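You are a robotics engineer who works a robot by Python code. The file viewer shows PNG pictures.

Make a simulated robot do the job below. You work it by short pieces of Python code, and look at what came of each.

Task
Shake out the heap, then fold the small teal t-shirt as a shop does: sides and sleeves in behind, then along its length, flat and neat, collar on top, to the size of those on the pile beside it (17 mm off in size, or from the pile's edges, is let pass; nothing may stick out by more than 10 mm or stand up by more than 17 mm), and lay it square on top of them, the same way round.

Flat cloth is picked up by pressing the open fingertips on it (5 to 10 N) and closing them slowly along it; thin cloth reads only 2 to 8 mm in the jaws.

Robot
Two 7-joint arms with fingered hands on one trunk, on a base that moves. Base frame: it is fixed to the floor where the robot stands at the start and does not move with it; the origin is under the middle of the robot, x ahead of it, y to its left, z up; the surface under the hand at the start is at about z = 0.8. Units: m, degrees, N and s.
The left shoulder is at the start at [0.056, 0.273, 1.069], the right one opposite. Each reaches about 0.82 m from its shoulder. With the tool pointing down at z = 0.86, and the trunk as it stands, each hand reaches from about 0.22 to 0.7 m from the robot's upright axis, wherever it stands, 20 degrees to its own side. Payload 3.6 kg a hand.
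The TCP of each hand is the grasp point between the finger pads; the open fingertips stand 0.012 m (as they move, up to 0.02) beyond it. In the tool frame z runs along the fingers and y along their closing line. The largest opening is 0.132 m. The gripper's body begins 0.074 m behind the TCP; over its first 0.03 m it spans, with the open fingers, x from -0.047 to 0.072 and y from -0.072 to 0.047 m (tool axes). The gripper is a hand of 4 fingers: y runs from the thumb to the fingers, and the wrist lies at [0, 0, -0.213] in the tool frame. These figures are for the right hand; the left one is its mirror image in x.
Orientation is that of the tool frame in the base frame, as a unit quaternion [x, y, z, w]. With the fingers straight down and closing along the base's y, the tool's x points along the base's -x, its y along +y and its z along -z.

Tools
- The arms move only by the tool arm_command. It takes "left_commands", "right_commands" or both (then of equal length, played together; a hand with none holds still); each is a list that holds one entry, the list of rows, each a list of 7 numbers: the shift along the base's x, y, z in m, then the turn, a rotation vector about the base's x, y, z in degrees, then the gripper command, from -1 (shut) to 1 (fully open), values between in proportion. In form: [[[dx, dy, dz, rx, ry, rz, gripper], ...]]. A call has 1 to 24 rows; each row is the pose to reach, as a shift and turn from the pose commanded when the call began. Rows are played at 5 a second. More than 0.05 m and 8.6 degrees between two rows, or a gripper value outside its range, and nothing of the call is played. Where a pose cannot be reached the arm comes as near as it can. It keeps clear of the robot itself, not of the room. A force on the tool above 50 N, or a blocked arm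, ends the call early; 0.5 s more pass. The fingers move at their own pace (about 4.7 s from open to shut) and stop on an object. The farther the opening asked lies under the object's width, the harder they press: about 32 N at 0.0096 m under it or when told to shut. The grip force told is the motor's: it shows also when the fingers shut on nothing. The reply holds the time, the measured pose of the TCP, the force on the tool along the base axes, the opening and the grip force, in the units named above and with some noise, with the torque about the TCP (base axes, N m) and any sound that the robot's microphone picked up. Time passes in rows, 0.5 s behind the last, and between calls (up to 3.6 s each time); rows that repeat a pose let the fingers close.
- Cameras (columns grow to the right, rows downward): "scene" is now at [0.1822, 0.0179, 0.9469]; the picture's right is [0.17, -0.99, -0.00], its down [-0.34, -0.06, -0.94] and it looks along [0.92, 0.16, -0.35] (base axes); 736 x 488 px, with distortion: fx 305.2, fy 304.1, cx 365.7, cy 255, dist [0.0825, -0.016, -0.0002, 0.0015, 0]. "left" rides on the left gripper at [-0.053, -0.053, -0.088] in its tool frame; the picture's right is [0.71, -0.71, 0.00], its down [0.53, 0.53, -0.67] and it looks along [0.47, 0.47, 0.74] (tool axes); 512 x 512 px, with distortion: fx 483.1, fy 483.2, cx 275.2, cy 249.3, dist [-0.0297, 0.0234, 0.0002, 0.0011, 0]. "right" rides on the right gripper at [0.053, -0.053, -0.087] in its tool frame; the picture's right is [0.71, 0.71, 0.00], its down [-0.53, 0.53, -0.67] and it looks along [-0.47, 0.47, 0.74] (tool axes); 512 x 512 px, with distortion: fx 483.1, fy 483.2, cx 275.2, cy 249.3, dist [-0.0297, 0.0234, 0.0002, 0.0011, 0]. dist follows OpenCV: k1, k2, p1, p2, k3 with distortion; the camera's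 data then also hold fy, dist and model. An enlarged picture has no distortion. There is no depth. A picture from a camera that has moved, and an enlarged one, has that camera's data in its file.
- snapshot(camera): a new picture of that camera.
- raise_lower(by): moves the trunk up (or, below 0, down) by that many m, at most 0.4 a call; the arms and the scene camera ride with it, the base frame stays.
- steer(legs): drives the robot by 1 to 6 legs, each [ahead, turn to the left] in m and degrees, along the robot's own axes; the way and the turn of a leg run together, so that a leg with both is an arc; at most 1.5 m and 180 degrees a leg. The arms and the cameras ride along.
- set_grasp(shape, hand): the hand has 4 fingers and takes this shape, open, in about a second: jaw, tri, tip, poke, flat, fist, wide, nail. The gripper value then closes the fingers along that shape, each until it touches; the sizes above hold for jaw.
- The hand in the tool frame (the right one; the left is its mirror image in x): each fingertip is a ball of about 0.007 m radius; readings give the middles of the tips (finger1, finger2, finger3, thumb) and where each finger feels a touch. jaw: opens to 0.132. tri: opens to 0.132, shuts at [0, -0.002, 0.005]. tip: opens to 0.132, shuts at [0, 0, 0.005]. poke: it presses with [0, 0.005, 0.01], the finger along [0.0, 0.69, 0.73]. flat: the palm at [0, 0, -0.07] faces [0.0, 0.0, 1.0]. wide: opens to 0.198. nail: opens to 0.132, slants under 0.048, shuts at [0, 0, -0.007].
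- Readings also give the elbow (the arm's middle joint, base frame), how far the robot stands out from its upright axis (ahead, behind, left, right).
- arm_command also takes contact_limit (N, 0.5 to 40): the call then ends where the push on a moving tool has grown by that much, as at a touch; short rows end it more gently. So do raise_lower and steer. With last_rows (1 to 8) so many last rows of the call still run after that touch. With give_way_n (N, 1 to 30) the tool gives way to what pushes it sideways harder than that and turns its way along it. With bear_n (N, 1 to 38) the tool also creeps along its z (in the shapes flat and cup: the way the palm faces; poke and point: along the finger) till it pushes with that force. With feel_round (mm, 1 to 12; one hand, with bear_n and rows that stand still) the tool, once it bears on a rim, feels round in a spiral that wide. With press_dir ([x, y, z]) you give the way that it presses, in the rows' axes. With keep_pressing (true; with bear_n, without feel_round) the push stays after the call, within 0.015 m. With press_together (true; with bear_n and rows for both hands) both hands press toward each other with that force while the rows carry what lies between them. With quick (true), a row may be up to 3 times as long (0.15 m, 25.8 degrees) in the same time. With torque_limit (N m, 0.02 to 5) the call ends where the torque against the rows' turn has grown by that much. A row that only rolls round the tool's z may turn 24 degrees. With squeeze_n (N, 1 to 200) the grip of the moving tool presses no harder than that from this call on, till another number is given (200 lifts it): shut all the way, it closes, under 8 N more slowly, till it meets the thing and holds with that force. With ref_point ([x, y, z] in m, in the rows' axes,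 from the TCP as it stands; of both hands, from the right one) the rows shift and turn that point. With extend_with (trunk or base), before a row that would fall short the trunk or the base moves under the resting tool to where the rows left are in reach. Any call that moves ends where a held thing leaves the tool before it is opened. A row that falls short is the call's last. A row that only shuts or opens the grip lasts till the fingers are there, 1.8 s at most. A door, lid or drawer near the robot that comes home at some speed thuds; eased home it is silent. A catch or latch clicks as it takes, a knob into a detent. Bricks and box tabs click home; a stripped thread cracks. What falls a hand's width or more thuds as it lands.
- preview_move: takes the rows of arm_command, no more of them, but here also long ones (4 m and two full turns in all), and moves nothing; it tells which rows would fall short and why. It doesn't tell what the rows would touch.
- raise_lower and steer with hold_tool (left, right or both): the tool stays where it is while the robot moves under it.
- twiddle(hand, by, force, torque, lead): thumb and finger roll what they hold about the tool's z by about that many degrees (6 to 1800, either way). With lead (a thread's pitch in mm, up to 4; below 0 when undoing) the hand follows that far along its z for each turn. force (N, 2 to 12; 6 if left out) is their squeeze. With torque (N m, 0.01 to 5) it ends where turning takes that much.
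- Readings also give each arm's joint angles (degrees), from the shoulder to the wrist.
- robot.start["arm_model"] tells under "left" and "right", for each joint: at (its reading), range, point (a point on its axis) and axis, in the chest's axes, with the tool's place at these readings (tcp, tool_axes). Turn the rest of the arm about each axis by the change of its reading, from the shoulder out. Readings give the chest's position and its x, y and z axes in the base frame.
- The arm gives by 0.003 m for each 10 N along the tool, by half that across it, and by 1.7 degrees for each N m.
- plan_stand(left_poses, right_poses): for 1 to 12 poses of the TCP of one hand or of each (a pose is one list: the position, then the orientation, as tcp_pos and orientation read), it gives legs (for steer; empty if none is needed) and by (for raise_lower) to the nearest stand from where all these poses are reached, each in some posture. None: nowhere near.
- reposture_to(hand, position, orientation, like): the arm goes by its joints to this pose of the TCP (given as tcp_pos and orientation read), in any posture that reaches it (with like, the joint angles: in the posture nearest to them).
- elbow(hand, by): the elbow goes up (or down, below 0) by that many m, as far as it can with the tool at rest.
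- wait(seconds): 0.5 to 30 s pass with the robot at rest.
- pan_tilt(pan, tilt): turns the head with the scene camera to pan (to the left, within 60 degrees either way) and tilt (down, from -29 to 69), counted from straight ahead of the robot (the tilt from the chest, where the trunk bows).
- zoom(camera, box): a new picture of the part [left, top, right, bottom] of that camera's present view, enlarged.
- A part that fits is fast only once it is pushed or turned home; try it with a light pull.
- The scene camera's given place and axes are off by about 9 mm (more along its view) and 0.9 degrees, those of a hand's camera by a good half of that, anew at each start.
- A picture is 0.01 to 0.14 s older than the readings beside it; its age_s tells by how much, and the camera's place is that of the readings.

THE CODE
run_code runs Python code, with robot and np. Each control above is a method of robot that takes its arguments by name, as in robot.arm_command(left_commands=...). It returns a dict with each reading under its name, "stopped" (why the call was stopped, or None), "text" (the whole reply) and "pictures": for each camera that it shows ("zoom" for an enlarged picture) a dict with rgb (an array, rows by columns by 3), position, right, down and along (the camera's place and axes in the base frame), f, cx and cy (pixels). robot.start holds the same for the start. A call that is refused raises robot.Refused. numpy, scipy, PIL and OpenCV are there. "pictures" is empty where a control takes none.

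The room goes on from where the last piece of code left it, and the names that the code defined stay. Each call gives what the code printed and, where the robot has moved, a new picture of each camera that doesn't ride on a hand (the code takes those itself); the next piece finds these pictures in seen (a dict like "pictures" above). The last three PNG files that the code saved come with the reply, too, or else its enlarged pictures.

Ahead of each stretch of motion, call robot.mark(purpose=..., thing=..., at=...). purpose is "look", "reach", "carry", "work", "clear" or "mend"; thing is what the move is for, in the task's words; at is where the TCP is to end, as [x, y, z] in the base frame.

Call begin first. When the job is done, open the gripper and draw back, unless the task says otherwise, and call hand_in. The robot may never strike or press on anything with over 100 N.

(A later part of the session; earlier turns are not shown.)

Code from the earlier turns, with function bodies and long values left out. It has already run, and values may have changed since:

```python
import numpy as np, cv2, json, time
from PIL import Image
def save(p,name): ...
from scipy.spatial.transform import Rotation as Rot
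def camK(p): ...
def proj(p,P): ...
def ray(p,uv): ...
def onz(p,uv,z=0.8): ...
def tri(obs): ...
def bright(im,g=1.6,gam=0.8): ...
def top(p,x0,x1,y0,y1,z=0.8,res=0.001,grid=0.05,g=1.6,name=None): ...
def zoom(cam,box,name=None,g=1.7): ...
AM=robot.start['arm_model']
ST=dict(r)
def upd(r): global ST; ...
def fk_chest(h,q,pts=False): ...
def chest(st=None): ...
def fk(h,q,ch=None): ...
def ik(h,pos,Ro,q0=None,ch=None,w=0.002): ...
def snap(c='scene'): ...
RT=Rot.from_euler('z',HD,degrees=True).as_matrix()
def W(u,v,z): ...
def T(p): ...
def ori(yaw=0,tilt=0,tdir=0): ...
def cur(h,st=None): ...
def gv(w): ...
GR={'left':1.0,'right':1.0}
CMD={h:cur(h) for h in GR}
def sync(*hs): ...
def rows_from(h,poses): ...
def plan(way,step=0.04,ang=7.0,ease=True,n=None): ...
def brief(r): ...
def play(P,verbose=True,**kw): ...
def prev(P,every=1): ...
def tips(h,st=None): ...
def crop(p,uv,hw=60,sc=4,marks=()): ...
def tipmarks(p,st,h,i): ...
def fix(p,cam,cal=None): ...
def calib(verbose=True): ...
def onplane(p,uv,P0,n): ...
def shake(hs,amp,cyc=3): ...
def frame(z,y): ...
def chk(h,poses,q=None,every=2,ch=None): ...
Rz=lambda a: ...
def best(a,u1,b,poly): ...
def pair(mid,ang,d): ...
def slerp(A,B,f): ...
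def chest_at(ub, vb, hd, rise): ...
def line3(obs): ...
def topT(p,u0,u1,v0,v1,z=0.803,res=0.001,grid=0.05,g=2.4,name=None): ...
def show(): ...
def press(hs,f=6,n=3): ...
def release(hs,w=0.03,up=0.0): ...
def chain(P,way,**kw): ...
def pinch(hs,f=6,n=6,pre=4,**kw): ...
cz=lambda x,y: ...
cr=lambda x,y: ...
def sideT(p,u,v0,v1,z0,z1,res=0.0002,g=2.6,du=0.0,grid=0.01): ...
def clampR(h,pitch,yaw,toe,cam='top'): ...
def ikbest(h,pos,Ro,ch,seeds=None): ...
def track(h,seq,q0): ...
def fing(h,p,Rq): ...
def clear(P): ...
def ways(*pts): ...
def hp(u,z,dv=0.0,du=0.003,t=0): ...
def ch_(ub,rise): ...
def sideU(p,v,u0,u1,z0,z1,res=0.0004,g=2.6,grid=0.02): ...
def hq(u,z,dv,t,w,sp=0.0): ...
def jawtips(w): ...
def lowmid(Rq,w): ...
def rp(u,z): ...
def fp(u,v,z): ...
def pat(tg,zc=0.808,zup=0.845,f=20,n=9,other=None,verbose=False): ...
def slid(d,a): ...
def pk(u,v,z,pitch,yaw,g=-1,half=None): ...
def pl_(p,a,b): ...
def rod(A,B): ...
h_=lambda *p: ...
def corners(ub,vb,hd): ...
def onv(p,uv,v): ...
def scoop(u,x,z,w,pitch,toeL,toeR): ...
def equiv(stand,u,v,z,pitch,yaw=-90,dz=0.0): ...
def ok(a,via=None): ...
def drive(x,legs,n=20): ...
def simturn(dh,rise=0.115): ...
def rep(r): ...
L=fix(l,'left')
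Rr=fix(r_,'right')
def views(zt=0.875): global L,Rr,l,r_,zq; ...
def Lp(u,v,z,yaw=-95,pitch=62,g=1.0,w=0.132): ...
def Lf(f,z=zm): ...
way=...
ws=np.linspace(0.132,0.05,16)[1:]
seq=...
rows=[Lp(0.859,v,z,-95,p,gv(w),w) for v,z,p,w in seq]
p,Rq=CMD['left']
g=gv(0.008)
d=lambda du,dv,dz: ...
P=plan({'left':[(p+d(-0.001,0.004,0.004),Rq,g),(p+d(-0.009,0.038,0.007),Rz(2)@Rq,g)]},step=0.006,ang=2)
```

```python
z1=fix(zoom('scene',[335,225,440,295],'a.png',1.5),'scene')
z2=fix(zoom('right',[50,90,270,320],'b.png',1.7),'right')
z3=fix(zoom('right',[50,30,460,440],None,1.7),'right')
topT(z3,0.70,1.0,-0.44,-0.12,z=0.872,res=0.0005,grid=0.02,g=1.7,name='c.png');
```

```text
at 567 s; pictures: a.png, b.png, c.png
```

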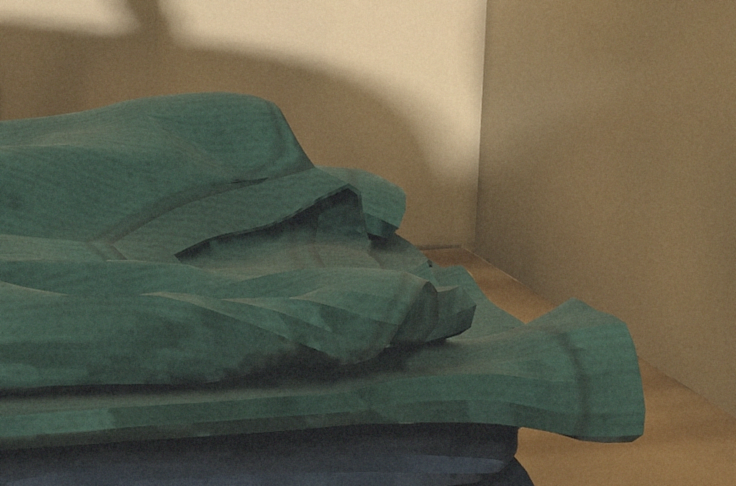

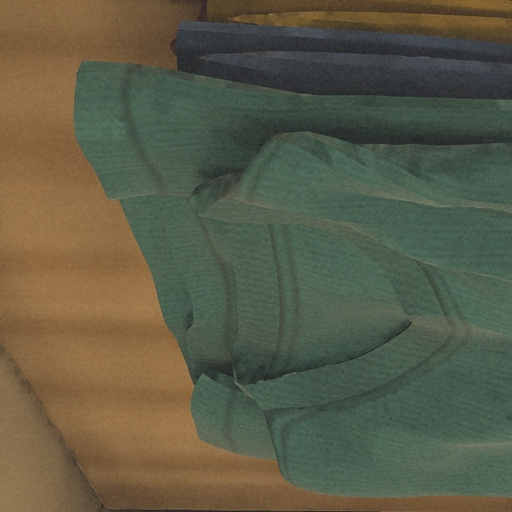

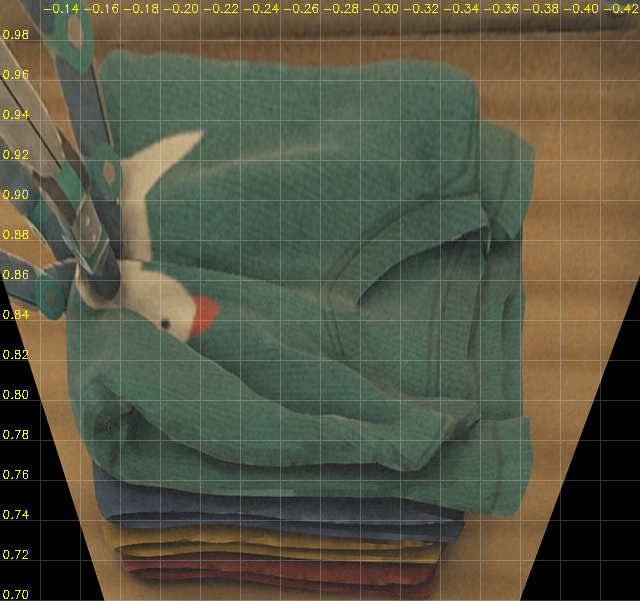

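```python
p,Rq=CMD['left']
P=plan({'left':[(p+d(-0.002,0.024,-0.003),Rz(1)@Rq,g)]},step=0.005,ang=2)
r=play(P,squeeze_n=10)
print(np.round([T(t) for t in tips('left')],4))
zq=fix(zoom('scene',[225,205,455,355],'a.png',1.6),'scene')
z3=fix(zoom('right',[50,30,510,440],'b.png',1.7),'right')
topT(z3,0.70,1.0,-0.42,-0.10,z=0.872,res=0.0005,grid=0.02,g=1.7,name='c.png');
```

```text
t=568.3 stopped=None
 left T=[ 0.8471 -0.1489  0.8862] F=[-0.5, -0.4, 0.4] w=0.0164 gf=9.8 q=[76.2, 57.4, -70.4, 76.0, -74.2, 63.8, -82.5] elbowT=[0.68 0.18 1.1 ]
 right T=[ 0.6453 -0.2607  1.0291] F=[-0.1, 0.2, -0.1] w=0.1317 gf=0.1 q=[133.3, 21.7, -106.9, 80.1, 128.1, -63.5, 1.7] elbowT=[ 0.38 -0.43  1.31]
 > left joints allow a turn about the tool's z of: [90.0, -290.0]
 chest [ 0.217 -0.125  1.096]
[[ 0.8532 -0.1572  0.8873]
 [ 0.8549 -0.1438  0.8802]
 [ 0.8402 -0.1443  0.881 ]
 [ 0.8394 -0.1576  0.8873]]
at 569 s; pictures: scene, a.png, b.png, c.png
```

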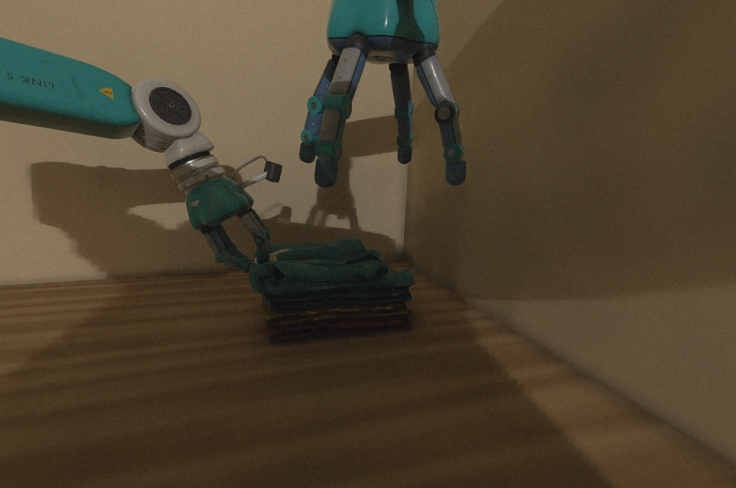

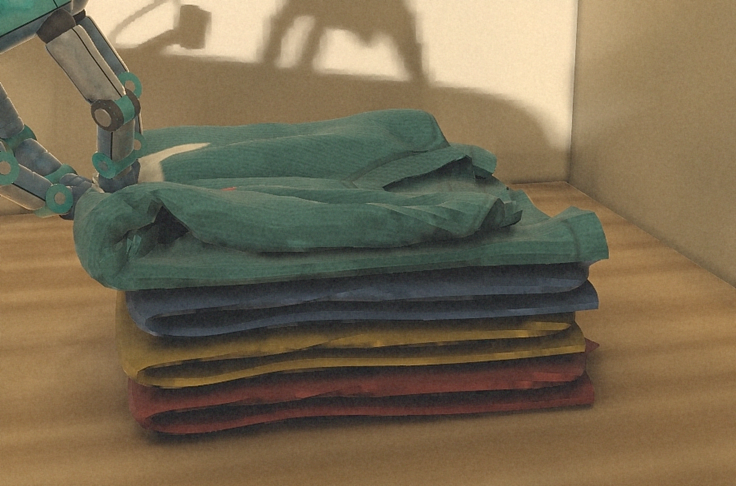

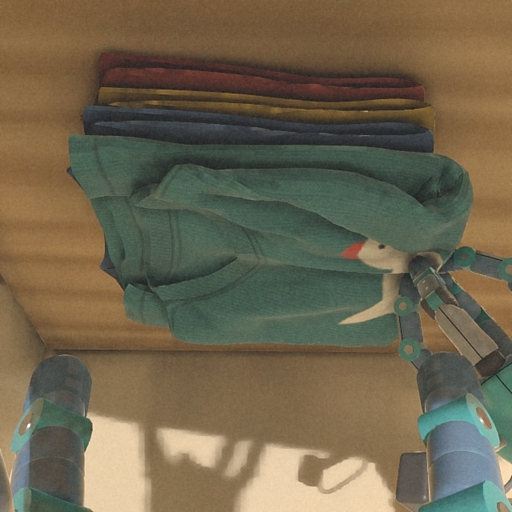

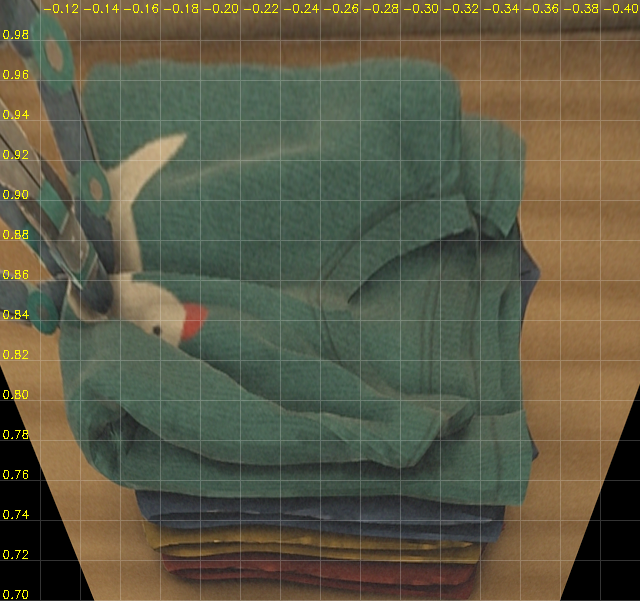

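```python
p,Rq=CMD['left']
Ru=lambda a: Rot.from_rotvec(np.radians(a)*(RT@np.array([1.,0,0]))).as_matrix()
print((RT.T@(Ru(5)@Rq))[:,2],(RT.T@Rq)[:,2])
robot.mark(purpose='work',thing='teal t-shirt: bring the collar half over the hem',at=[float(x) for x in p+d(-0.003,-0.045,0.012)])
P=plan({'left':[(p+d(-0.001,-0.010,0.009),Ru(2)@Rq,g),(p+d(-0.002,-0.027,0.013),Ru(5)@Rz(1)@Rq,g)]},step=0.005,ang=2)
r=play(P,squeeze_n=10)
print(np.round([T(t) for t in tips('left')],4))
def v2():
    global zq,z3
    zq=fix(zoom('scene',[225,205,455,355],'a.png',1.6),'scene')
    z3=fix(zoom('right',[50,30,510,440],'b.png',1.7),'right')
    topT(z3,0.70,1.0,-0.42,-0.10,z=0.872,res=0.0005,grid=0.02,g=1.7,name='c.png')
v2()
```

```text
[-0.01529893 -0.35810192 -0.93355715] [-0.01529893 -0.4381041  -0.89879405]
t=570.8 stopped=None
 left T=[ 0.8451 -0.1753  0.8997] F=[-0.1, 1.0, 0.6] w=0.0164 gf=9.9 q=[81.6, 52.0, -72.8, 71.8, -76.7, 68.6, -77.3] elbowT=[0.68 0.14 1.11]
 right T=[ 0.6453 -0.2607  1.0291] F=[0.0, 0.3, 0.1] w=0.1317 gf=0.0 q=[133.3, 21.7, -106.9, 80.1, 128.1, -63.5, 1.7] elbowT=[ 0.38 -0.43  1.31]
 > left joints allow a turn about the tool's z of: [90.0, -280.0]
 chest [ 0.217 -0.125  1.096]
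[[ 0.8514 -0.1835  0.9001]
 [ 0.8528 -0.1695  0.8942]
 [ 0.8381 -0.1703  0.8949]
 [ 0.8375 -0.1841  0.9   ]]
at 571 s; pictures: scene, a.png, b.png, c.png
```

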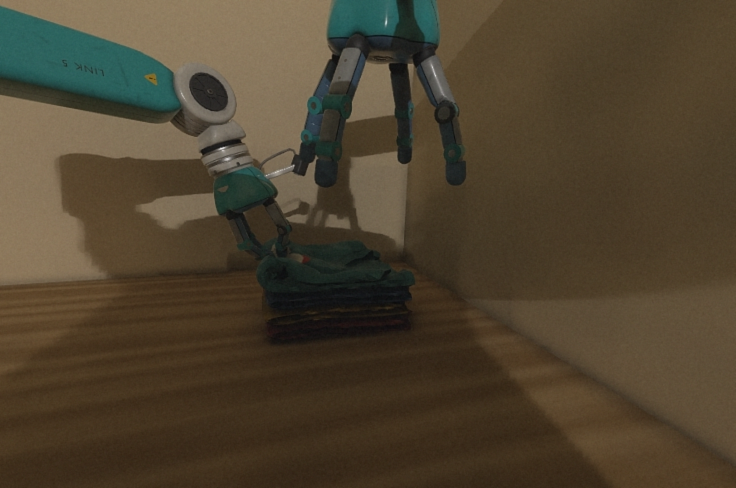

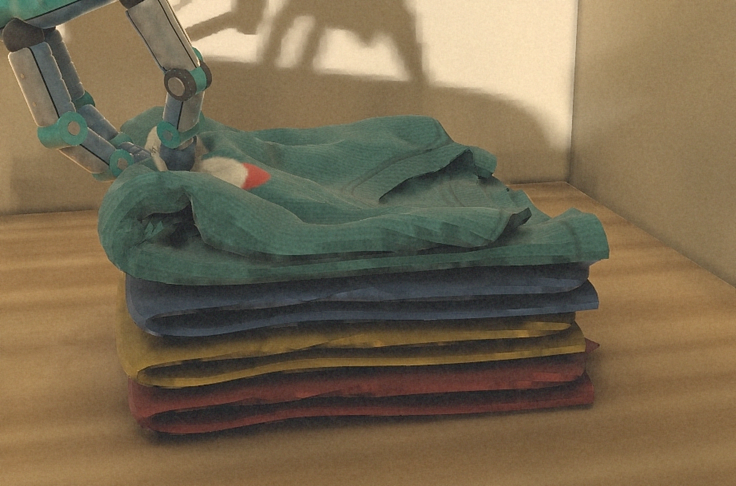

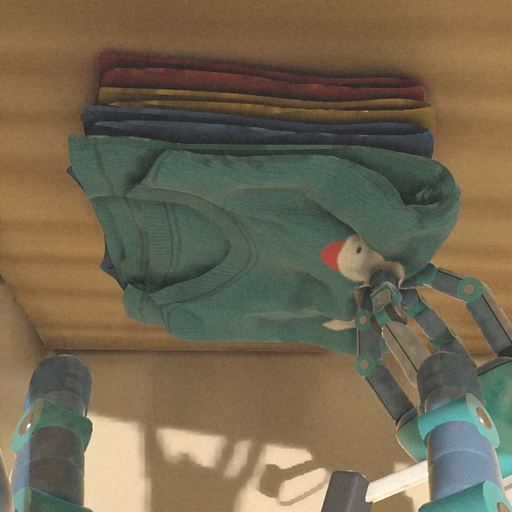

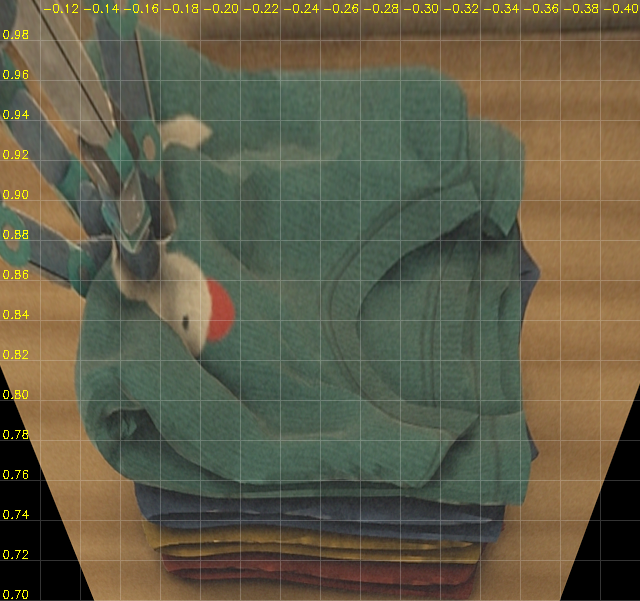

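```python
Rc=CMD['right'][1]
for cam in ('top','bottom','under','low'):
    try:
        Rq=clampR('right',78,-9,0,cam); print(cam,np.degrees(Rot.from_matrix(Rq@Rc.T).magnitude()).round(1))
    except Exception as e: print(cam,e)
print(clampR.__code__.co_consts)
def Rp(u,v,z,yaw=-5,pitch=55,g=1.0,w=0.132,roll=0,cam='bottom'):
    Rq=clampR('right',pitch,yaw,0,cam)@Rot.from_euler('z',roll,degrees=True).as_matrix()
    tp=jawtips(w)@Rq.T
    lo=np.argsort(tp[:,2])[:2]
    k=lo[np.argmax([T(tp[i])[1] for i in lo])]
    return (W(u,v,z)-tp[k],Rq,g)
q0=np.array(ST['right']['joints'] if 'joints' in ST['right'] else 0) if isinstance(ST.get('right'),dict) else None
print([k for k in ST.keys()][:40])
for yaw,pitch in ((-5,55),(-15,55),(-15,45),(0,45),(-25,50)):
    print('yaw',yaw,'pitch',pitch)
    ps=[Rp(0.78,-0.29,0.92,yaw,pitch),Rp(0.78,-0.29,0.885,yaw,pitch),Rp(0.778,-0.335,0.885,yaw,pitch)]
    P=plan({'right':ps})
    try: chk('right',P['right'],every=3)
    except Exception as e: print(e)
```

```text
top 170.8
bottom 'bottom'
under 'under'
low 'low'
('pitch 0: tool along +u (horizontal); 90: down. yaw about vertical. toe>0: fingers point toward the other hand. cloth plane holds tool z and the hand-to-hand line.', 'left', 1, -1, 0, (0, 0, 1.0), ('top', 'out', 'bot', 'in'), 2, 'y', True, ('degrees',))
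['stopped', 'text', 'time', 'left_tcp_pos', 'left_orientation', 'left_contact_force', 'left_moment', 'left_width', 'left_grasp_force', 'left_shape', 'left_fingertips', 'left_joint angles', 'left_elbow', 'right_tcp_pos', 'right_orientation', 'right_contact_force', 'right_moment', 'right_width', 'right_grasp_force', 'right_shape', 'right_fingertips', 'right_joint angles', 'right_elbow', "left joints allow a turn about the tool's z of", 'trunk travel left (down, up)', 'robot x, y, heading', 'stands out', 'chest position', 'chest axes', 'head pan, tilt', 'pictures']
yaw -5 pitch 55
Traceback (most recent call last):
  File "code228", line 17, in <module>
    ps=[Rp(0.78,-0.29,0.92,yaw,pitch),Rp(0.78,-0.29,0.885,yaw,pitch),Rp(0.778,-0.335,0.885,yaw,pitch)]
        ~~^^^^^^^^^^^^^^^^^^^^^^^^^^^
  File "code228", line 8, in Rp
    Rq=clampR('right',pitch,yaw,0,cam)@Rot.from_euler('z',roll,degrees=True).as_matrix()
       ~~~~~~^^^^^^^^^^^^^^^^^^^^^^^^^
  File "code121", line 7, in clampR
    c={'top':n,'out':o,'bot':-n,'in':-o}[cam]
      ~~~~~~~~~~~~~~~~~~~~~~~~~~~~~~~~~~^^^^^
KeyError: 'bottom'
at 571 s; pictures: none, as the robot has not moved
```

```python
def Rp(u,v,z,yaw=-5,pitch=55,g=1.0,w=0.132,roll=0,cam='bot'):
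    Rq=clampR('right',pitch,yaw,0,cam)@Rot.from_euler('z',roll,degrees=True).as_matrix()
    tp=jawtips(w)@Rq.T
    lo=np.argsort(tp[:,2])[:2]
    k=lo[np.argmax([T(tp[i])[1] for i in lo])]
    return (W(u,v,z)-tp[k],Rq,g)
print(np.degrees(Rot.from_matrix(clampR('right',78,-9,0,'bot')@Rc.T).magnitude()))
print(AM['right'] if False else [j.get('range') for j in robot.start['arm_model']['right']['joints']] if isinstance(robot.start['arm_model']['right'],dict) and 'joints' in robot.start['arm_model']['right'] else robot.start['arm_model']['right'].keys())
for yaw,pitch in ((-5,55),(-15,55),(-15,45),(0,45),(-25,50)):
    print('yaw',yaw,'pitch',pitch)
    ps=[Rp(0.78,-0.29,0.92,yaw,pitch),Rp(0.78,-0.29,0.885,yaw,pitch),Rp(0.778,-0.335,0.885,yaw,pitch)]
    P=plan({'right':ps})
    try: chk('right',P['right'],every=3)
    except Exception as e: print(e)
```

```text
9.21909820853342
dict_keys(['at', 'range', 'point', 'axis', 'slides', 'tcp', 'tool_axes'])
yaw -5 pitch 55
[ 0.66 -0.27  1.02] [ 132.   21. -108.   79.  126.  -61.    2.] 0.0 0.0 [ 0.39 -0.43  1.31]
[ 0.75 -0.31  0.98] [ 125.   17. -114.   69.  117.  -48.    2.] 0.0 0.0 [ 0.41 -0.43  1.26]
[ 0.81 -0.34  0.93] [ 115.   11. -120.   55.  110.  -37.    2.] 0.0 0.0 [ 0.44 -0.43  1.2 ]
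[ 0.81 -0.39  0.92] [ 113.   16. -120.   58.  110.  -35.   -1.] 0.0 0.0 [ 0.43 -0.46  1.2 ]
yaw -15 pitch 55
[ 0.66 -0.27  1.02] [ 133.   21. -109.   79.  126.  -61.    3.] 0.0 0.0 [ 0.39 -0.43  1.31]
[ 0.76 -0.32  0.98] [ 126.   15. -118.   68.  115.  -47.   11.] 0.0 0.0 [ 0.42 -0.42  1.26]
[ 0.8  -0.38  0.92] [ 117.   11. -125.   59.  109.  -37.   16.] 0.0 0.0 [ 0.44 -0.43  1.21]
[ 0.8  -0.4   0.92] [ 116.   14. -126.   60.  108.  -37.   15.] 0.0 0.0 [ 0.43 -0.44  1.21]
yaw -15 pitch 45
[ 0.66 -0.27  1.02] [ 133.   21. -109.   80.  126.  -60.    4.] 0.0 0.0 [ 0.39 -0.43  1.31]
[ 0.74 -0.31  0.99] [ 131.   17. -120.   78.  110.  -42.   20.] 0.0 0.0 [ 0.4  -0.42  1.29]
[ 0.8  -0.35  0.93] [ 124.    9. -131.   70.   88.  -31.   46.] 0.0 0.0 [ 0.43 -0.4   1.24]
[ 0.8  -0.39  0.93] [ 123.   13. -134.   73.   84.  -27.   47.] 0.0 0.0 [ 0.43 -0.43  1.24]
yaw 0 pitch 45
[ 0.66 -0.27  1.02] [ 133.   21. -109.   80.  125.  -60.    2.] 0.0 0.0 [ 0.39 -0.43  1.31]
[ 0.76 -0.32  0.98] [ 126.   19. -119.   76.  107.  -36.   10.] 0.0 0.0 [ 0.41 -0.44  1.27]
[ 0.81 -0.37  0.93] [ 118.   16. -127.   69.   86.  -21.   26.] 0.0 0.0 [ 0.43 -0.45  1.22]
[ 0.81 -0.39  0.93] [ 117.   19. -127.   70.   87.  -20.   24.] 0.0 0.0 [ 0.42 -0.47  1.22]
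yaw -25 pitch 50
[ 0.66 -0.27  1.02] [ 133.   21. -109.   80.  126.  -61.    4.] 0.0 0.0 [ 0.39 -0.43  1.31]
[ 0.73 -0.32  0.99] [ 131.   15. -120.   75.  114.  -47.   21.] 0.0 0.0 [ 0.4  -0.41  1.29]
[ 0.79 -0.35  0.93] [ 124.    6. -131.   64.  104.  -39.   40.] 0.0 0.0 [ 0.43 -0.38  1.23]
[ 0.79 -0.4   0.92] [ 123.   10. -134.   67.  101.  -35.   40.] 0.0 0.0 [ 0.43 -0.41  1.24]
at 571 s; pictures: none, as the robot has not moved
```

```python
import io,contextlib,re
q0=np.array(ST['right_joint angles'],float)
o=track('right',[(CMD['right'][0],CMD['right'][1])],q0); print(o)
def Rm(u,v,z,yaw=-5,pitch=50,w=0.03,g=None,cam='bot'):
    Rq=clampR('right',pitch,yaw,0,cam); o,_=lowmid(Rq,w)
    return (W(u,v,z)-o,Rq,gv(w) if g is None else g)
def sim(h,rows):
    q=np.array(ST[h+'_joint angles'],float); out=[]
    for p,Rq,_ in rows:
        res=ik(h,p,Rq,q); q=res[0]; f=fk(h,q)
        out.append(np.r_[q,res[1],T(f[2] if len(f)>2 else f[-1])])
    return np.array(out)
print([np.shape(x) for x in fk('right',q0)])
for pitch in (40,48,55):
  for yaw in (-15,-5,5):
    P=plan({'right':[Rm(0.775,-0.275,0.925,yaw,pitch),Rm(0.78,-0.275,0.885,yaw,pitch),Rm(0.778,-0.318,0.885,yaw,pitch)]},step=0.02)
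    s=sim('right',P['right'])
    print(pitch,yaw,'q2 min',s[:,1].min().round(0),'elbow v min',s[:,-2].min().round(3),'err',s[:,7].max().round(4),'end',s[-1].round(2))
```

```text
Traceback (most recent call last):
  File "code230", line 3, in <module>
    o=track('right',[(CMD['right'][0],CMD['right'][1])],q0); print(o)
  File "code122", line 9, in track
    for name,pos,Ro,ch in seq:
        ^^^^^^^^^^^^^^
ValueError: not enough values to unpack (expected 4, got 2)
at 571 s; pictures: none, as the robot has not moved
```

```python
def Rm(u,v,z,yaw=-5,pitch=50,w=0.03,g=None,cam='bot'):
    Rq=clampR('right',pitch,yaw,0,cam); o,_=lowmid(Rq,w)
    return (W(u,v,z)-o,Rq,gv(w) if g is None else g)
def sim(h,rows):
    q=np.array(ST[h+'_joint angles'],float); out=[]
    for p,Rq,_ in rows:
        res=ik(h,p,Rq,q); q=res[0]; f=fk(h,q)
        out.append(np.r_[q,res[1],T(f[2])])
    return np.array(out)
print([np.shape(x) for x in fk('right',q0)], T(fk('right',q0)[2]))
for pitch in (40,48,55):
  for yaw in (-15,-5,5):
    P=plan({'right':[Rm(0.775,-0.275,0.925,yaw,pitch),Rm(0.78,-0.275,0.885,yaw,pitch),Rm(0.778,-0.318,0.885,yaw,pitch)]},step=0.02)
    s=sim('right',P['right'])
    print(pitch,yaw,'q2 min',s[:,1].min().round(0),'elbow v min',s[:,-2].min().round(3),'err',s[:,7].max().round(4),'end',s[-1].round(2))
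```

```text
[(3,), (3, 3), (7, 3)] [[ 0.14475701 -0.32787432  1.09592483]
 [ 0.13521882 -0.38733331  1.12755619]
 [ 0.20466913 -0.4062792   1.18736285]
 [ 0.38347694 -0.43032021  1.31382291]
 [ 0.46564622 -0.38034466  1.30398946]
 [ 0.60092824 -0.25447233  1.2393565 ]
 [ 0.61220656 -0.25603598  1.18550811]]
Traceback (most recent call last):
  File "code231", line 14, in <module>
    s=sim('right',P['right'])
  File "code231", line 8, in sim
    out.append(np.r_[q,res[1],T(f[2])])
               ~~~~~^^^^^^^^^^^^^^^^^^
ValueError: all the input arrays must have same number of dimensions, but the array at index 0 has 1 dimension(s) and the array at index 2 has 2 dimension(s)
at 571 s; pictures: none, as the robot has not moved
```

```python
def sim(h,rows):
    q=np.array(ST[h+'_joint angles'],float); out=[]
    for p,Rq,_ in rows:
        res=ik(h,p,Rq,q); q=res[0]; f=fk(h,q)
        out.append(np.r_[q,res[1],T(f[2][3])])
    return np.array(out)
np.set_printoptions(suppress=True,linewidth=160)
for pitch in (40,48,55):
  for yaw in (-15,-5,5):
    P=plan({'right':[Rm(0.775,-0.275,0.925,yaw,pitch),Rm(0.78,-0.275,0.885,yaw,pitch),Rm(0.778,-0.318,0.885,yaw,pitch)]},step=0.02)
    s=sim('right',P['right'])
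    print(pitch,yaw,'q2 min',s[:,1].min().round(0),'elbow v min',s[:,-2].min().round(3),'err',s[:,7].max().round(4),'end',s[-1].round(2))
print(robot.start['arm_model']['right']['range'])
print(ST['trunk travel left (down, up)'])
```

```text
40 -15 q2 min -6.0 elbow v min -0.426 err 0.0 end [ 129.11   -2.12 -141.65   75.34   72.39  -25.72   76.94    0.      0.43   -0.34    1.24]
40 -5 q2 min 3.0 elbow v min -0.428 err 0.0 end [ 122.7     8.1  -132.05   79.1    54.96  -27.05   72.52    0.      0.43   -0.4     1.23]
40 5 q2 min 11.0 elbow v min -0.457 err 0.0 end [ 115.39   16.66 -122.75   80.76   47.28  -25.5    59.28    0.      0.43   -0.46    1.21]
48 -15 q2 min -2.0 elbow v min -0.426 err 0.0 end [ 125.68    1.55 -136.56   69.24   96.31  -27.18   46.75    0.      0.43   -0.37    1.23]
48 -5 q2 min 2.0 elbow v min -0.428 err 0.0 end [ 124.54    5.66 -135.42   72.4    90.05  -20.53   41.84    0.      0.43   -0.39    1.23]
48 5 q2 min 6.0 elbow v min -0.429 err 0.0 end [ 121.51   10.67 -131.93   73.74   87.55  -16.07   30.48    0.      0.43   -0.42    1.23]
55 -15 q2 min -0.0 elbow v min -0.426 err 0.0 end [ 120.21    4.78 -128.26   62.06  107.62  -35.67   26.6     0.      0.44   -0.39    1.21]
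55 -5 q2 min 4.0 elbow v min -0.427 err 0.0 end [ 118.51    8.87 -125.49   64.98  105.59  -31.25   16.63    0.      0.44   -0.41    1.21]
55 5 q2 min 8.0 elbow v min -0.438 err 0.0 end [ 115.36   13.02 -120.97   66.2   105.47  -29.01    3.      0.      0.44   -0.44    1.21]
[[-66.0, 170.0], [-23.0, 147.0], [-147.0, 147.0], [2.0, 144.0], [-164.0, 164.0], [-115.0, 115.0], [-172.0, 172.0]]
[-0.373, 0.303]
at 571 s; pictures: none, as the robot has not moved
```

```python
robot.mark(purpose='reach',thing='near shoulder of the teal t-shirt',at=[float(x) for x in W(0.79,-0.28,0.895)])
r=robot.steer(legs=[[0,11]],hold_tool='left'); upd(r); rep(r); print(r['stopped'])
sync('left','right')
print(GR)
print(np.round([T(t) for t in tips('left')],4))
def pbox(cam,pts,pad=6):
    p=fix(snap(cam),cam); uv=proj(p,np.array([W(*x) for x in pts]))
    uv=np.asarray(uv).reshape(-1,2)
    return [int(uv[:,0].min()-pad),int(uv[:,1].min()-pad),int(uv[:,0].max()+pad),int(uv[:,1].max()+pad)]
PB=[(0.745,-0.12,0.83),(0.745,-0.41,0.83),(0.94,-0.12,0.93),(0.94,-0.41,0.93)]
bx=pbox('scene',PB); print(bx)
zq=fix(zoom('scene',bx,'a.png',1.6),'scene')
z3=fix(zoom('right',[0,0,512,512],'b.png',1.7),'right')
```

```text
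base [np.float64(0.202), np.float64(-0.136), -13.8] L [ 0.8475 -0.1759  0.8992] R [ 0.6668 -0.1754  1.0289] elbow [ 0.44  -0.391  1.311] [133.5, 19.5, -106.9, 77.4, 129.1, -64.1, 1.2] q4L 48.2 None []
None
{'left': -0.8787878787878788, 'right': 1.0}
[[ 0.8538 -0.1841  0.8996]
 [ 0.8552 -0.1701  0.8938]
 [ 0.8406 -0.1709  0.8944]
 [ 0.84   -0.1847  0.8995]]
[302, 220, 533, 332]
at 574 s; pictures: scene, a.png, b.png
```

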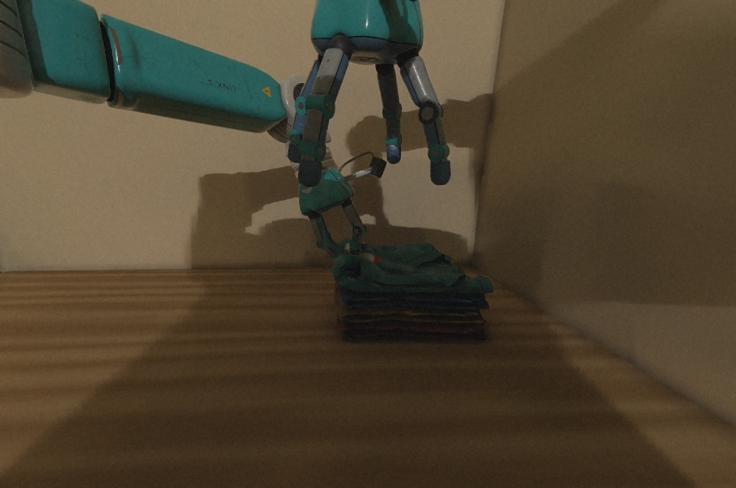

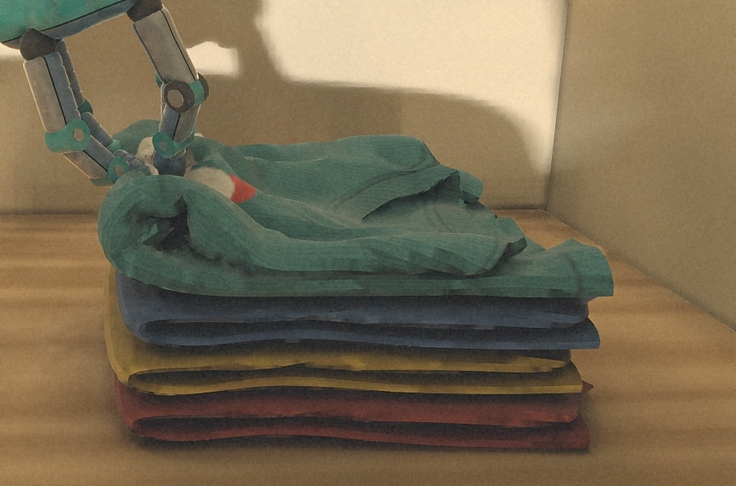

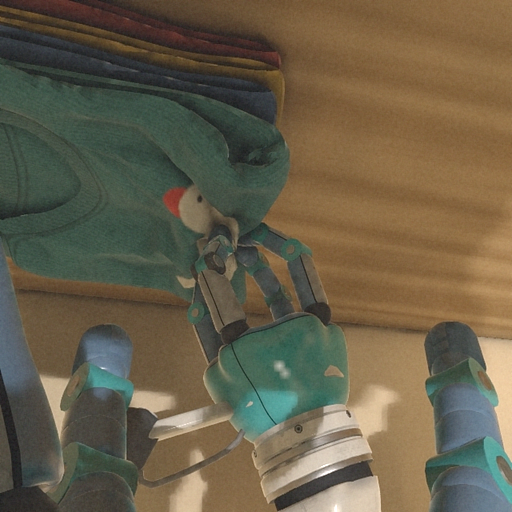

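```python
for pitch in (40,48,55):
  for yaw in (-10,0,8):
    P=plan({'right':[Rm(0.775,-0.275,0.925,yaw,pitch),Rm(0.78,-0.275,0.885,yaw,pitch),Rm(0.778,-0.318,0.885,yaw,pitch),Rm(0.79,-0.318,0.92,yaw,pitch),Rm(0.89,-0.29,0.93,yaw,pitch),Rm(0.895,-0.29,0.89,yaw,pitch),Rm(0.905,-0.325,0.89,yaw,pitch)]},step=0.02)
    s=sim('right',P['right'])
    print(pitch,yaw,'q2 min',s[:,1].min().round(0),'elbow v min',s[:,-2].min().round(3),'err',s[:,7].max().round(4),'end',s[-1].round(2))
```

```text
40 -10 q2 min 4.0 elbow v min -0.397 err 0.0 end [ 108.69    7.   -133.15   45.19   91.44  -29.41   32.49    0.      0.5    -0.39    1.16]
40 0 q2 min 10.0 elbow v min -0.452 err 0.0 end [ 107.59   12.34 -128.98   49.57   88.22  -22.32   23.92    0.      0.5    -0.42    1.16]
40 8 q2 min 13.0 elbow v min -0.494 err 0.0 end [ 105.23   16.23 -123.95   50.48   92.41  -18.18    8.42    0.      0.5    -0.44    1.16]
48 -10 q2 min 3.0 elbow v min -0.398 err 0.0 end [ 103.43    4.88 -123.75   29.93  108.41  -39.15    4.9     0.      0.5    -0.38    1.13]
48 0 q2 min 8.0 elbow v min -0.422 err 0.0 end [ 102.46   10.38 -117.26   35.89  106.44  -34.5    -5.93    0.      0.5    -0.41    1.14]
48 8 q2 min 12.0 elbow v min -0.457 err 0.0 end [ 100.18   13.47 -110.76   37.    107.76  -33.12  -19.33    0.      0.5    -0.43    1.13]
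55 -10 q2 min -4.0 elbow v min -0.411 err 0.0065 end [ 96.96  -0.51 -99.21  11.11  97.9  -50.93 -12.69   0.01   0.5   -0.36   1.09]
55 0 q2 min -2.0 elbow v min -0.436 err 0.0038 end [  96.95    1.07 -103.74   11.1   110.56  -48.42  -27.52    0.      0.5    -0.37    1.1 ]
55 8 q2 min -0.0 elbow v min -0.459 err 0.0032 end [  96.34    2.51 -101.77   11.11  115.46  -47.73  -39.8     0.      0.5    -0.38    1.1 ]
at 574 s; pictures: none, as the robot has not moved
```

```python
YA,PI=-14,47
for ya in (-10,-14,-18):
    P=plan({'right':[(W(0.70,-0.29,1.01),clampR('right',65,-8,0,'bot'),1.0),Rp(0.775,-0.283,0.92,ya,PI),Rp(0.78,-0.283,0.885,ya,PI),Rp(0.78,-0.325,0.885,ya,PI),Rp(0.79,-0.325,0.92,ya,PI),Rp(0.89,-0.295,0.93,ya,PI),Rp(0.895,-0.295,0.89,ya,PI),Rp(0.905,-0.33,0.89,ya,PI)]},step=0.02)
    s=sim('right',P['right'])
    print(ya,'q2 min',s[:,1].min().round(0),'elbow v min',s[:,-2].min().round(3),'err',s[:,7].max().round(4),'end',s[-1].round(2))
pl,Rl=CMD['left']
way={'right':[(W(0.70,-0.29,1.01),clampR('right',65,-8,0,'bot'),1.0),Rp(0.772,-0.283,0.925,YA,PI),Rp(0.78,-0.283,0.902,YA,PI)],
     'left':[(pl,Rl,g),(pl+d(-0.002,-0.005,0),Rl,g),(pl+d(-0.002,-0.006,0),Rl,g)]}
P=plan(way,step=0.025,ang=5)
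r=prev(P)
```

```text
-10 q2 min 9.0 elbow v min -0.441 err 0.0 end [ 101.1     9.56 -118.68   24.35  110.61  -39.9    -7.43    0.      0.5    -0.41    1.13]
-14 q2 min 8.0 elbow v min -0.44 err 0.0 end [ 102.41    9.09 -122.12   26.05  109.83  -40.91   -0.17    0.      0.5    -0.41    1.13]
-18 q2 min 7.0 elbow v min -0.44 err 0.0 end [ 103.32    8.21 -124.67   26.63  109.2   -42.58    5.93    0.      0.5    -0.4     1.13]
every row is in reach
left fingertips at the last pose, as now bent (base frame): [[0.869, -0.078, 0.899], [0.868, -0.065, 0.894], [0.855, -0.067, 0.895], [0.855, -0.081, 0.9]]
right fingertips at the last pose, as now bent (base frame): [[0.81, -0.181, 0.902], [0.885, -0.189, 0.973], [0.873, -0.291, 0.973], [0.798, -0.283, 0.902]]
at 574 s; pictures: scene
```

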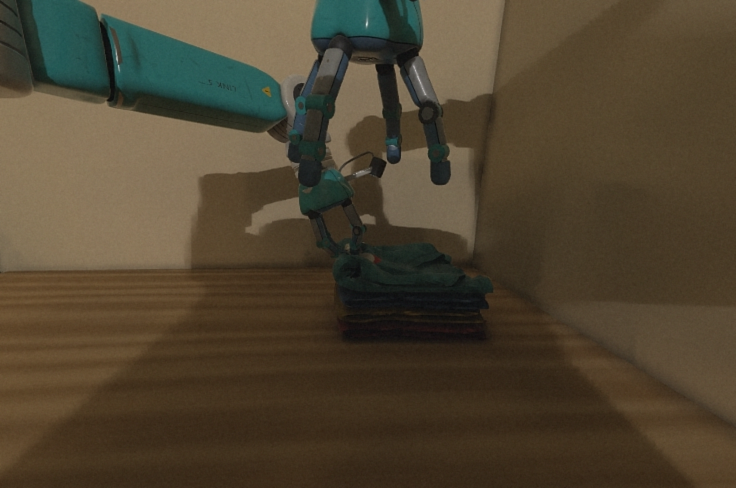

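```python
for via,ya,pi in (((0.70,-0.29,1.01),-14,47),((0.73,-0.28,1.0),-18,50),((0.73,-0.28,1.0),-24,50)):
    P=plan({'right':[(W(*via),clampR('right',65,-14,0,'bot'),1.0),Rp(0.772,-0.283,0.925,ya,pi),Rp(0.78,-0.283,0.885,ya,pi),Rp(0.78,-0.325,0.885,ya,pi)]},step=0.03)
    s=sim('right',P['right'])
    print(via,ya); print(np.c_[[T(x[0]) for x in P['right']],s[:,1],s[:,-3:]].round(3))
```

```text
(0.7, -0.29, 1.01) -14
[[ 0.671 -0.189  1.027 21.059  0.439 -0.399  1.315]
 [ 0.679 -0.217  1.022 23.846  0.432 -0.412  1.323]
 [ 0.687 -0.244  1.018 25.94   0.425 -0.421  1.331]
 [ 0.695 -0.272  1.013 27.349  0.419 -0.427  1.337]
 [ 0.708 -0.294  1.006 27.341  0.418 -0.427  1.339]
 [ 0.731 -0.307  0.995 25.321  0.424 -0.42   1.332]
 [ 0.754 -0.32   0.983 22.8    0.432 -0.412  1.323]
 [ 0.778 -0.333  0.971 19.925  0.441 -0.402  1.312]
 [ 0.795 -0.341  0.954 17.217  0.451 -0.395  1.296]
 [ 0.801 -0.341  0.925 14.754  0.463 -0.39   1.276]
 [ 0.801 -0.369  0.924 17.514  0.462 -0.406  1.278]
 [ 0.801 -0.383  0.924 19.513  0.462 -0.418  1.279]]
(0.73, -0.28, 1.0) -18
[[ 0.674 -0.187  1.026 20.398  0.441 -0.396  1.312]
 [ 0.688 -0.21   1.019 22.016  0.438 -0.405  1.315]
 [ 0.702 -0.233  1.013 23.13   0.437 -0.411  1.317]
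 [ 0.715 -0.256  1.007 23.749  0.436 -0.415  1.318]
 [ 0.729 -0.279  1.    23.89   0.436 -0.417  1.318]
 [ 0.747 -0.297  0.99  22.946  0.438 -0.414  1.315]
 [ 0.764 -0.316  0.979 21.377  0.442 -0.409  1.31 ]
 [ 0.782 -0.334  0.968 19.205  0.447 -0.402  1.303]
 [ 0.793 -0.343  0.949 16.595  0.455 -0.394  1.29 ]
 [ 0.799 -0.344  0.922 14.102  0.465 -0.388  1.272]
 [ 0.799 -0.372  0.922 16.837  0.464 -0.403  1.276]
 [ 0.799 -0.385  0.922 18.438  0.463 -0.412  1.277]]
(0.73, -0.28, 1.0) -24
[[ 0.674 -0.187  1.026 20.39   0.441 -0.396  1.312]
 [ 0.687 -0.21   1.019 21.997  0.438 -0.405  1.315]
 [ 0.701 -0.232  1.013 23.11   0.437 -0.411  1.317]
 [ 0.715 -0.255  1.007 23.736  0.436 -0.415  1.318]
 [ 0.729 -0.278  1.001 23.893  0.436 -0.417  1.318]
 [ 0.745 -0.297  0.99  22.433  0.438 -0.411  1.316]
 [ 0.761 -0.317  0.979 20.191  0.441 -0.402  1.311]
 [ 0.777 -0.336  0.967 17.35   0.446 -0.391  1.304]
 [ 0.787 -0.345  0.948 14.489  0.454 -0.382  1.29 ]
 [ 0.792 -0.346  0.922 12.134  0.464 -0.376  1.272]
 [ 0.792 -0.373  0.922 14.788  0.463 -0.391  1.276]
 [ 0.792 -0.387  0.922 16.786  0.463 -0.403  1.277]]
at 574 s; pictures: none, as the robot has not moved
```

```python
YA,PI=-16,48
way={'right':[(W(0.73,-0.28,1.0),clampR('right',65,-14,0,'bot'),1.0),Rp(0.772,-0.283,0.925,YA,PI),Rp(0.78,-0.283,0.900,YA,PI)],
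     'left':[(pl,Rl,g),(pl+d(-0.002,-0.005,0),Rl,g),(pl+d(-0.002,-0.006,0),Rl,g)]}
P=plan(way,step=0.022,ang=5)
r=play(P)
print(np.round([T(t) for t in tips('right')],4))
def v3():
    global zq,Rr,L
    zq=fix(zoom('scene',[302,205,533,335],'a.png',1.6),'scene')
    Rr=fix(snap('right'),'right'); L=fix(snap('left'),'left')
    Image.fromarray(np.hstack([bright(L['rgb'],1.7),bright(Rr['rgb'],1.7)])).save('b.png')
v3()
```

```text
t=577.4 stopped=None
 left T=[ 0.8448 -0.1816  0.8995] F=[0.1, 0.7, 0.3] w=0.0164 gf=9.9 q=[87.7, 29.8, -72.5, 47.4, -75.7, 73.5, -89.6] elbowT=[0.63 0.09 1.1 ]
 right T=[ 0.7993 -0.3397  0.9391] F=[-0.1, -0.1, 0.1] w=0.1317 gf=0.0 q=[121.3, 25.1, -123.6, 84.2, 77.1, -43.3, 53.5] elbowT=[ 0.47 -0.45  1.26]
 > left joints allow a turn about the tool's z of: [80.0, -270.0]
 > right joints allow a turn about the tool's z of: [190.0, -220.0]
 > the right forearm leant on something, up to 16 N
 chest [ 0.217 -0.132  1.094]
[[ 0.7807 -0.2813  0.9009]
 [ 0.8536 -0.3012  0.9702]
 [ 0.8253 -0.4011  0.97  ]
 [ 0.7519 -0.3802  0.9011]]
at 578 s; pictures: scene, a.png, b.png
```

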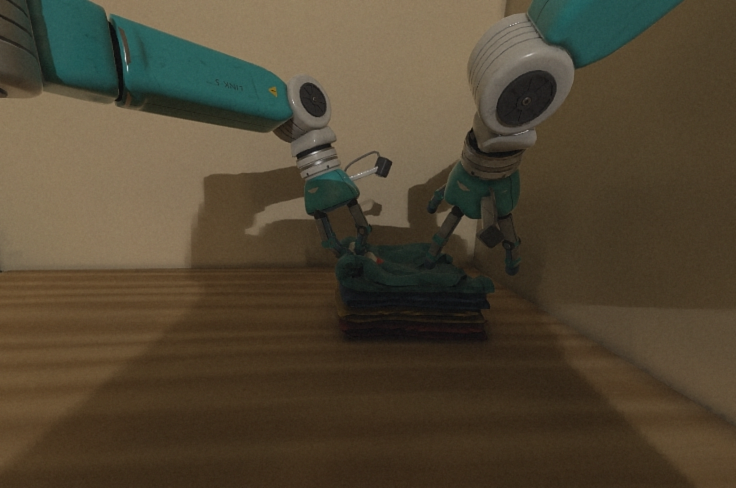

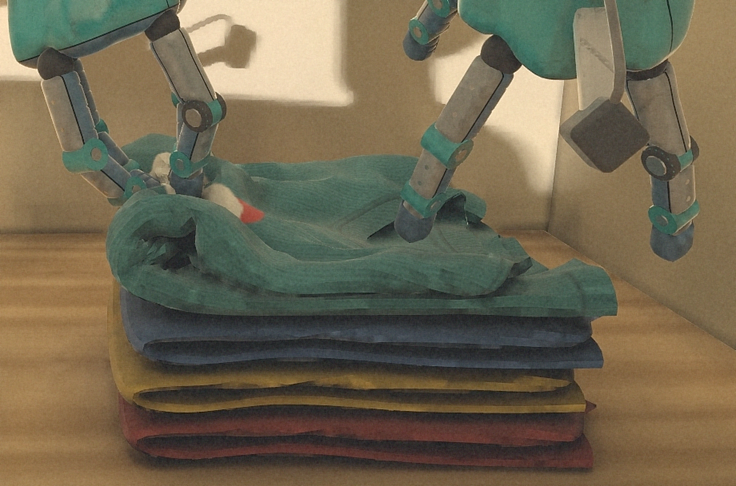

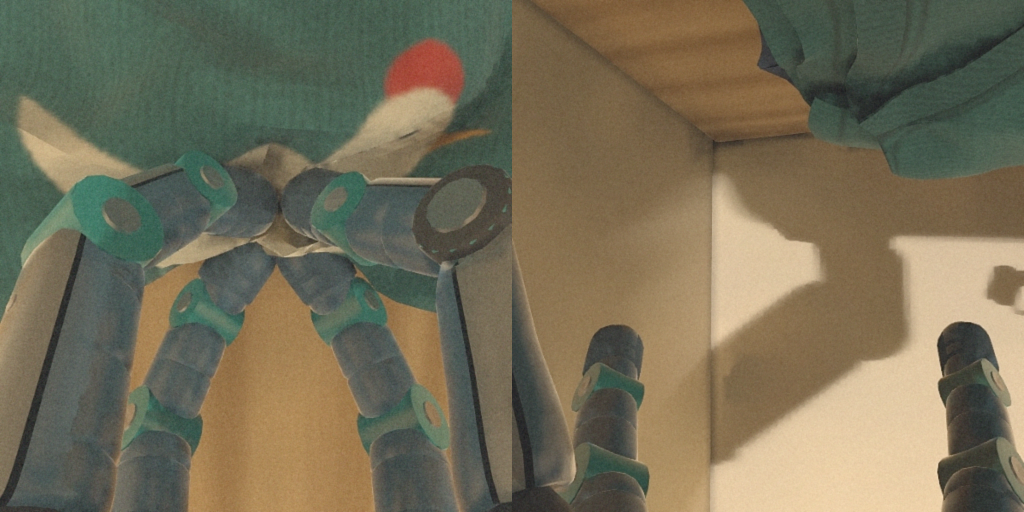

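```python
print(r['text'][-900:])
robot.mark(purpose='mend',thing='right elbow, off the side wall',at=[float(x) for x in CMD['right'][0]])
r=robot.elbow(hand='right',by=0.025); upd(r); rep(r)
print(r['text'][:600])
```

```text
0.8364, -0.2339, 0.9391]
right_orientation: [0.419, 0.833, 0.113, 0.342]
right_contact_force: [-0.1, -0.1, 0.1]
right_moment: [0.04, 0.0, 0.03]
right_width: 0.1317
right_grasp_force: 0.0
right_shape: jaw
right_fingertips: [[0.072, 0.0003, 0.0056], [0.0, 0.0733, 0.0051], [-0.0733, -0.0003, 0.0052], [-0.0005, -0.0729, 0.0049]]
right_joint angles: [121.3, 25.1, -123.6, 84.2, 77.1, -43.3, 53.5]
right_elbow: [0.5239, -0.3868, 1.2561]
left joints allow a turn about the tool's z of: [80.0, -270.0]
right joints allow a turn about the tool's z of: [190.0, -220.0]
the right forearm leant on something, up to 16 N
trunk travel left (down, up): [-0.373, 0.303]
robot x, y, heading: [0.2181, -0.1086, -6.4]
stands out: [0.68, 0.26, 0.39, 0.34]
chest position: [0.2323, -0.1031, 1.0945]
chest axes: [[0.9925, -0.111, -0.0508], [0.111, 0.9938, -0.0023], [0.0507, -0.0034, 0.9987]]
head pan, tilt: [7.9, 14.0]
base [np.float64(0.202), np.float64(-0.136), -13.8] L [ 0.8455 -0.1835  0.8993] R [ 0.8003 -0.3421  0.9383] elbow [ 0.462 -0.413  1.277] [127.9, 19.3, -135.1, 83.8, 85.7, -33.5, 55.5] q4L 47.6 None []
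time: 578.6
left_tcp_pos: [0.8621, -0.0731, 0.8993]
left_orientation: [0.323, 0.928, -0.167, 0.078]
left_contact_force: [-0.2, 0.4, 0.3]
left_moment: [-0.03, -0.05, 0.01]
left_width: 0.0164
left_grasp_force: 9.3
left_shape: jaw
left_fingertips: [[-0.01, -0.0009, 0.0026], [-0.0001, 0.0107, 0.0029], [0.0094, -0.0005, 0.0027], [-0.0007, -0.0112, 0.003]]
left_joint angles: [87.8, 29.9, -72.5, 47.6, -75.7, 73.5, -89.5]
left_elbow: [0.6171, 0.1709, 1.1062]
right_tcp_pos: [0.8377, -0.2362, 0.9383]
right_orientation: [0.42, 0.834, 0.114, 0.34]
right_contact_force: [0.1, -0.1, -0.1]
right_moment: [0.04
at 579 s; pictures: scene
```

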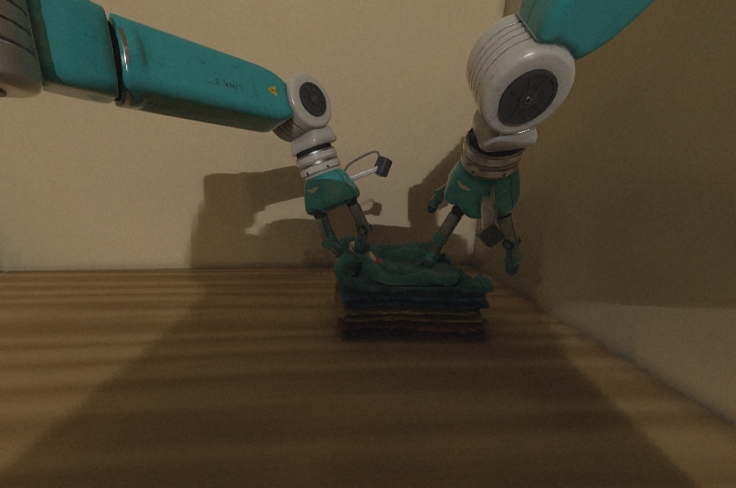

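```python
print([l for l in r['text'].split('\n') if 'lean' in l or 'elbow' in l])
pv=robot.preview_move(right_commands=[[[0,0,0.01,0,0,0,1]]]); print([k for k in pv.keys()]); print(pv['text'])
from scipy.optimize import least_squares
def ikv(h,p,Rq,q0,vel):
    def f(q):
        P_,R_,pts=fk(h,q)
        return np.r_[(P_-p)*10,Rot.from_matrix(R_@Rq.T).as_rotvec(),(T(pts[3])[1]-vel)*3,(q-q0)*1e-5]
    s=least_squares(f,q0); P_,R_,pts=fk(h,s.x)
    return s.x,np.linalg.norm(P_-p),T(pts[3])
qn=np.array(ST['right_joint angles'],float)
print(T(fk('right',qn)[2][3]))
for pi in (48,58,66,72):
    for ya in (-5,-20):
        for vv in (-0.283,-0.325):
            p,Rq,_=Rp(0.78,vv,0.885,ya,pi)
            q,e,el=ikv('right',p,Rq,qn,-0.415)
            print(pi,ya,vv,q.round(0),round(e,4),el.round(3))
```

```text
['left_elbow: [0.6171, 0.1709, 1.1062]', 'right_elbow: [0.511, -0.3499, 1.2772]', 'the right forearm leant on something, up to 16 N']
['stopped', 'text', 'every row is in reach', 'right fingertips at the last pose, as now bent (base frame)', 'pictures']
every row is in reach
right fingertips at the last pose, as now bent (base frame): [[0.81, -0.181, 0.91], [0.886, -0.192, 0.979], [0.87, -0.294, 0.979], [0.795, -0.282, 0.91]]
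[ 0.46233402 -0.41324003  1.2768433 ]
48 -5 -0.283 [ 127.   19. -139.   83.   82.  -22.   51.] 0.0 [ 0.467 -0.415  1.269]
48 -5 -0.325 [ 129.   19. -148.   84.   81.  -13.   54.] 0.0 [ 0.462 -0.415  1.278]
48 -20 -0.283 [ 125.   19. -133.   83.   83.  -39.   60.] 0.0 [ 0.47  -0.415  1.262]
48 -20 -0.325 [ 128.   19. -142.   85.   85.  -29.   61.] 0.0 [ 0.462 -0.415  1.277]
58 -5 -0.283 [ 123.   18. -138.   71.  122.  -28.   10.] 0.0 [ 0.475 -0.415  1.251]
58 -5 -0.325 [ 126.   18. -148.   73.  140.  -21.   -5.] 0.0 [ 0.47  -0.415  1.262]
58 -20 -0.283 [ 123.   18. -133.   73.  109.  -38.   34.] 0.0 [ 0.475 -0.415  1.251]
58 -20 -0.325 [ 126.   18. -144.   75.  119.  -30.   27.] 0.0 [ 0.469 -0.415  1.265]
66 -5 -0.283 [ 119.   16. -135.   59.  137.  -39.   -8.] 0.0 [ 0.485 -0.415  1.226]
66 -5 -0.325 [ 122.   16. -147.   61.  155.  -34.  -21.] 0.0 [ 0.481 -0.415  1.238]
66 -20 -0.283 [ 120.   17. -133.   63.  126.  -44.   16.] 0.0 [ 0.483 -0.415  1.233]
66 -20 -0.325 [ 123.   17. -144.   65.  141.  -37.    6.] 0.0 [ 0.477 -0.415  1.247]
72 -5 -0.283 [ 114.   14. -130.   48.  138.  -51.  -14.] 0.0 [ 0.494 -0.415  1.197]
72 -5 -0.325 [ 117.   14. -145.   50.  158.  -46.  -26.] 0.0 [ 0.49  -0.415  1.212]
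72 -20 -0.283 [ 116.   15. -131.   54.  134.  -52.    6.] 0.0 [ 0.49  -0.415  1.211]
72 -20 -0.325 [ 119.   15. -145.   56.  150.  -46.   -5.] 0.0 [ 0.485 -0.415  1.226]
at 579 s; pictures: scene
```

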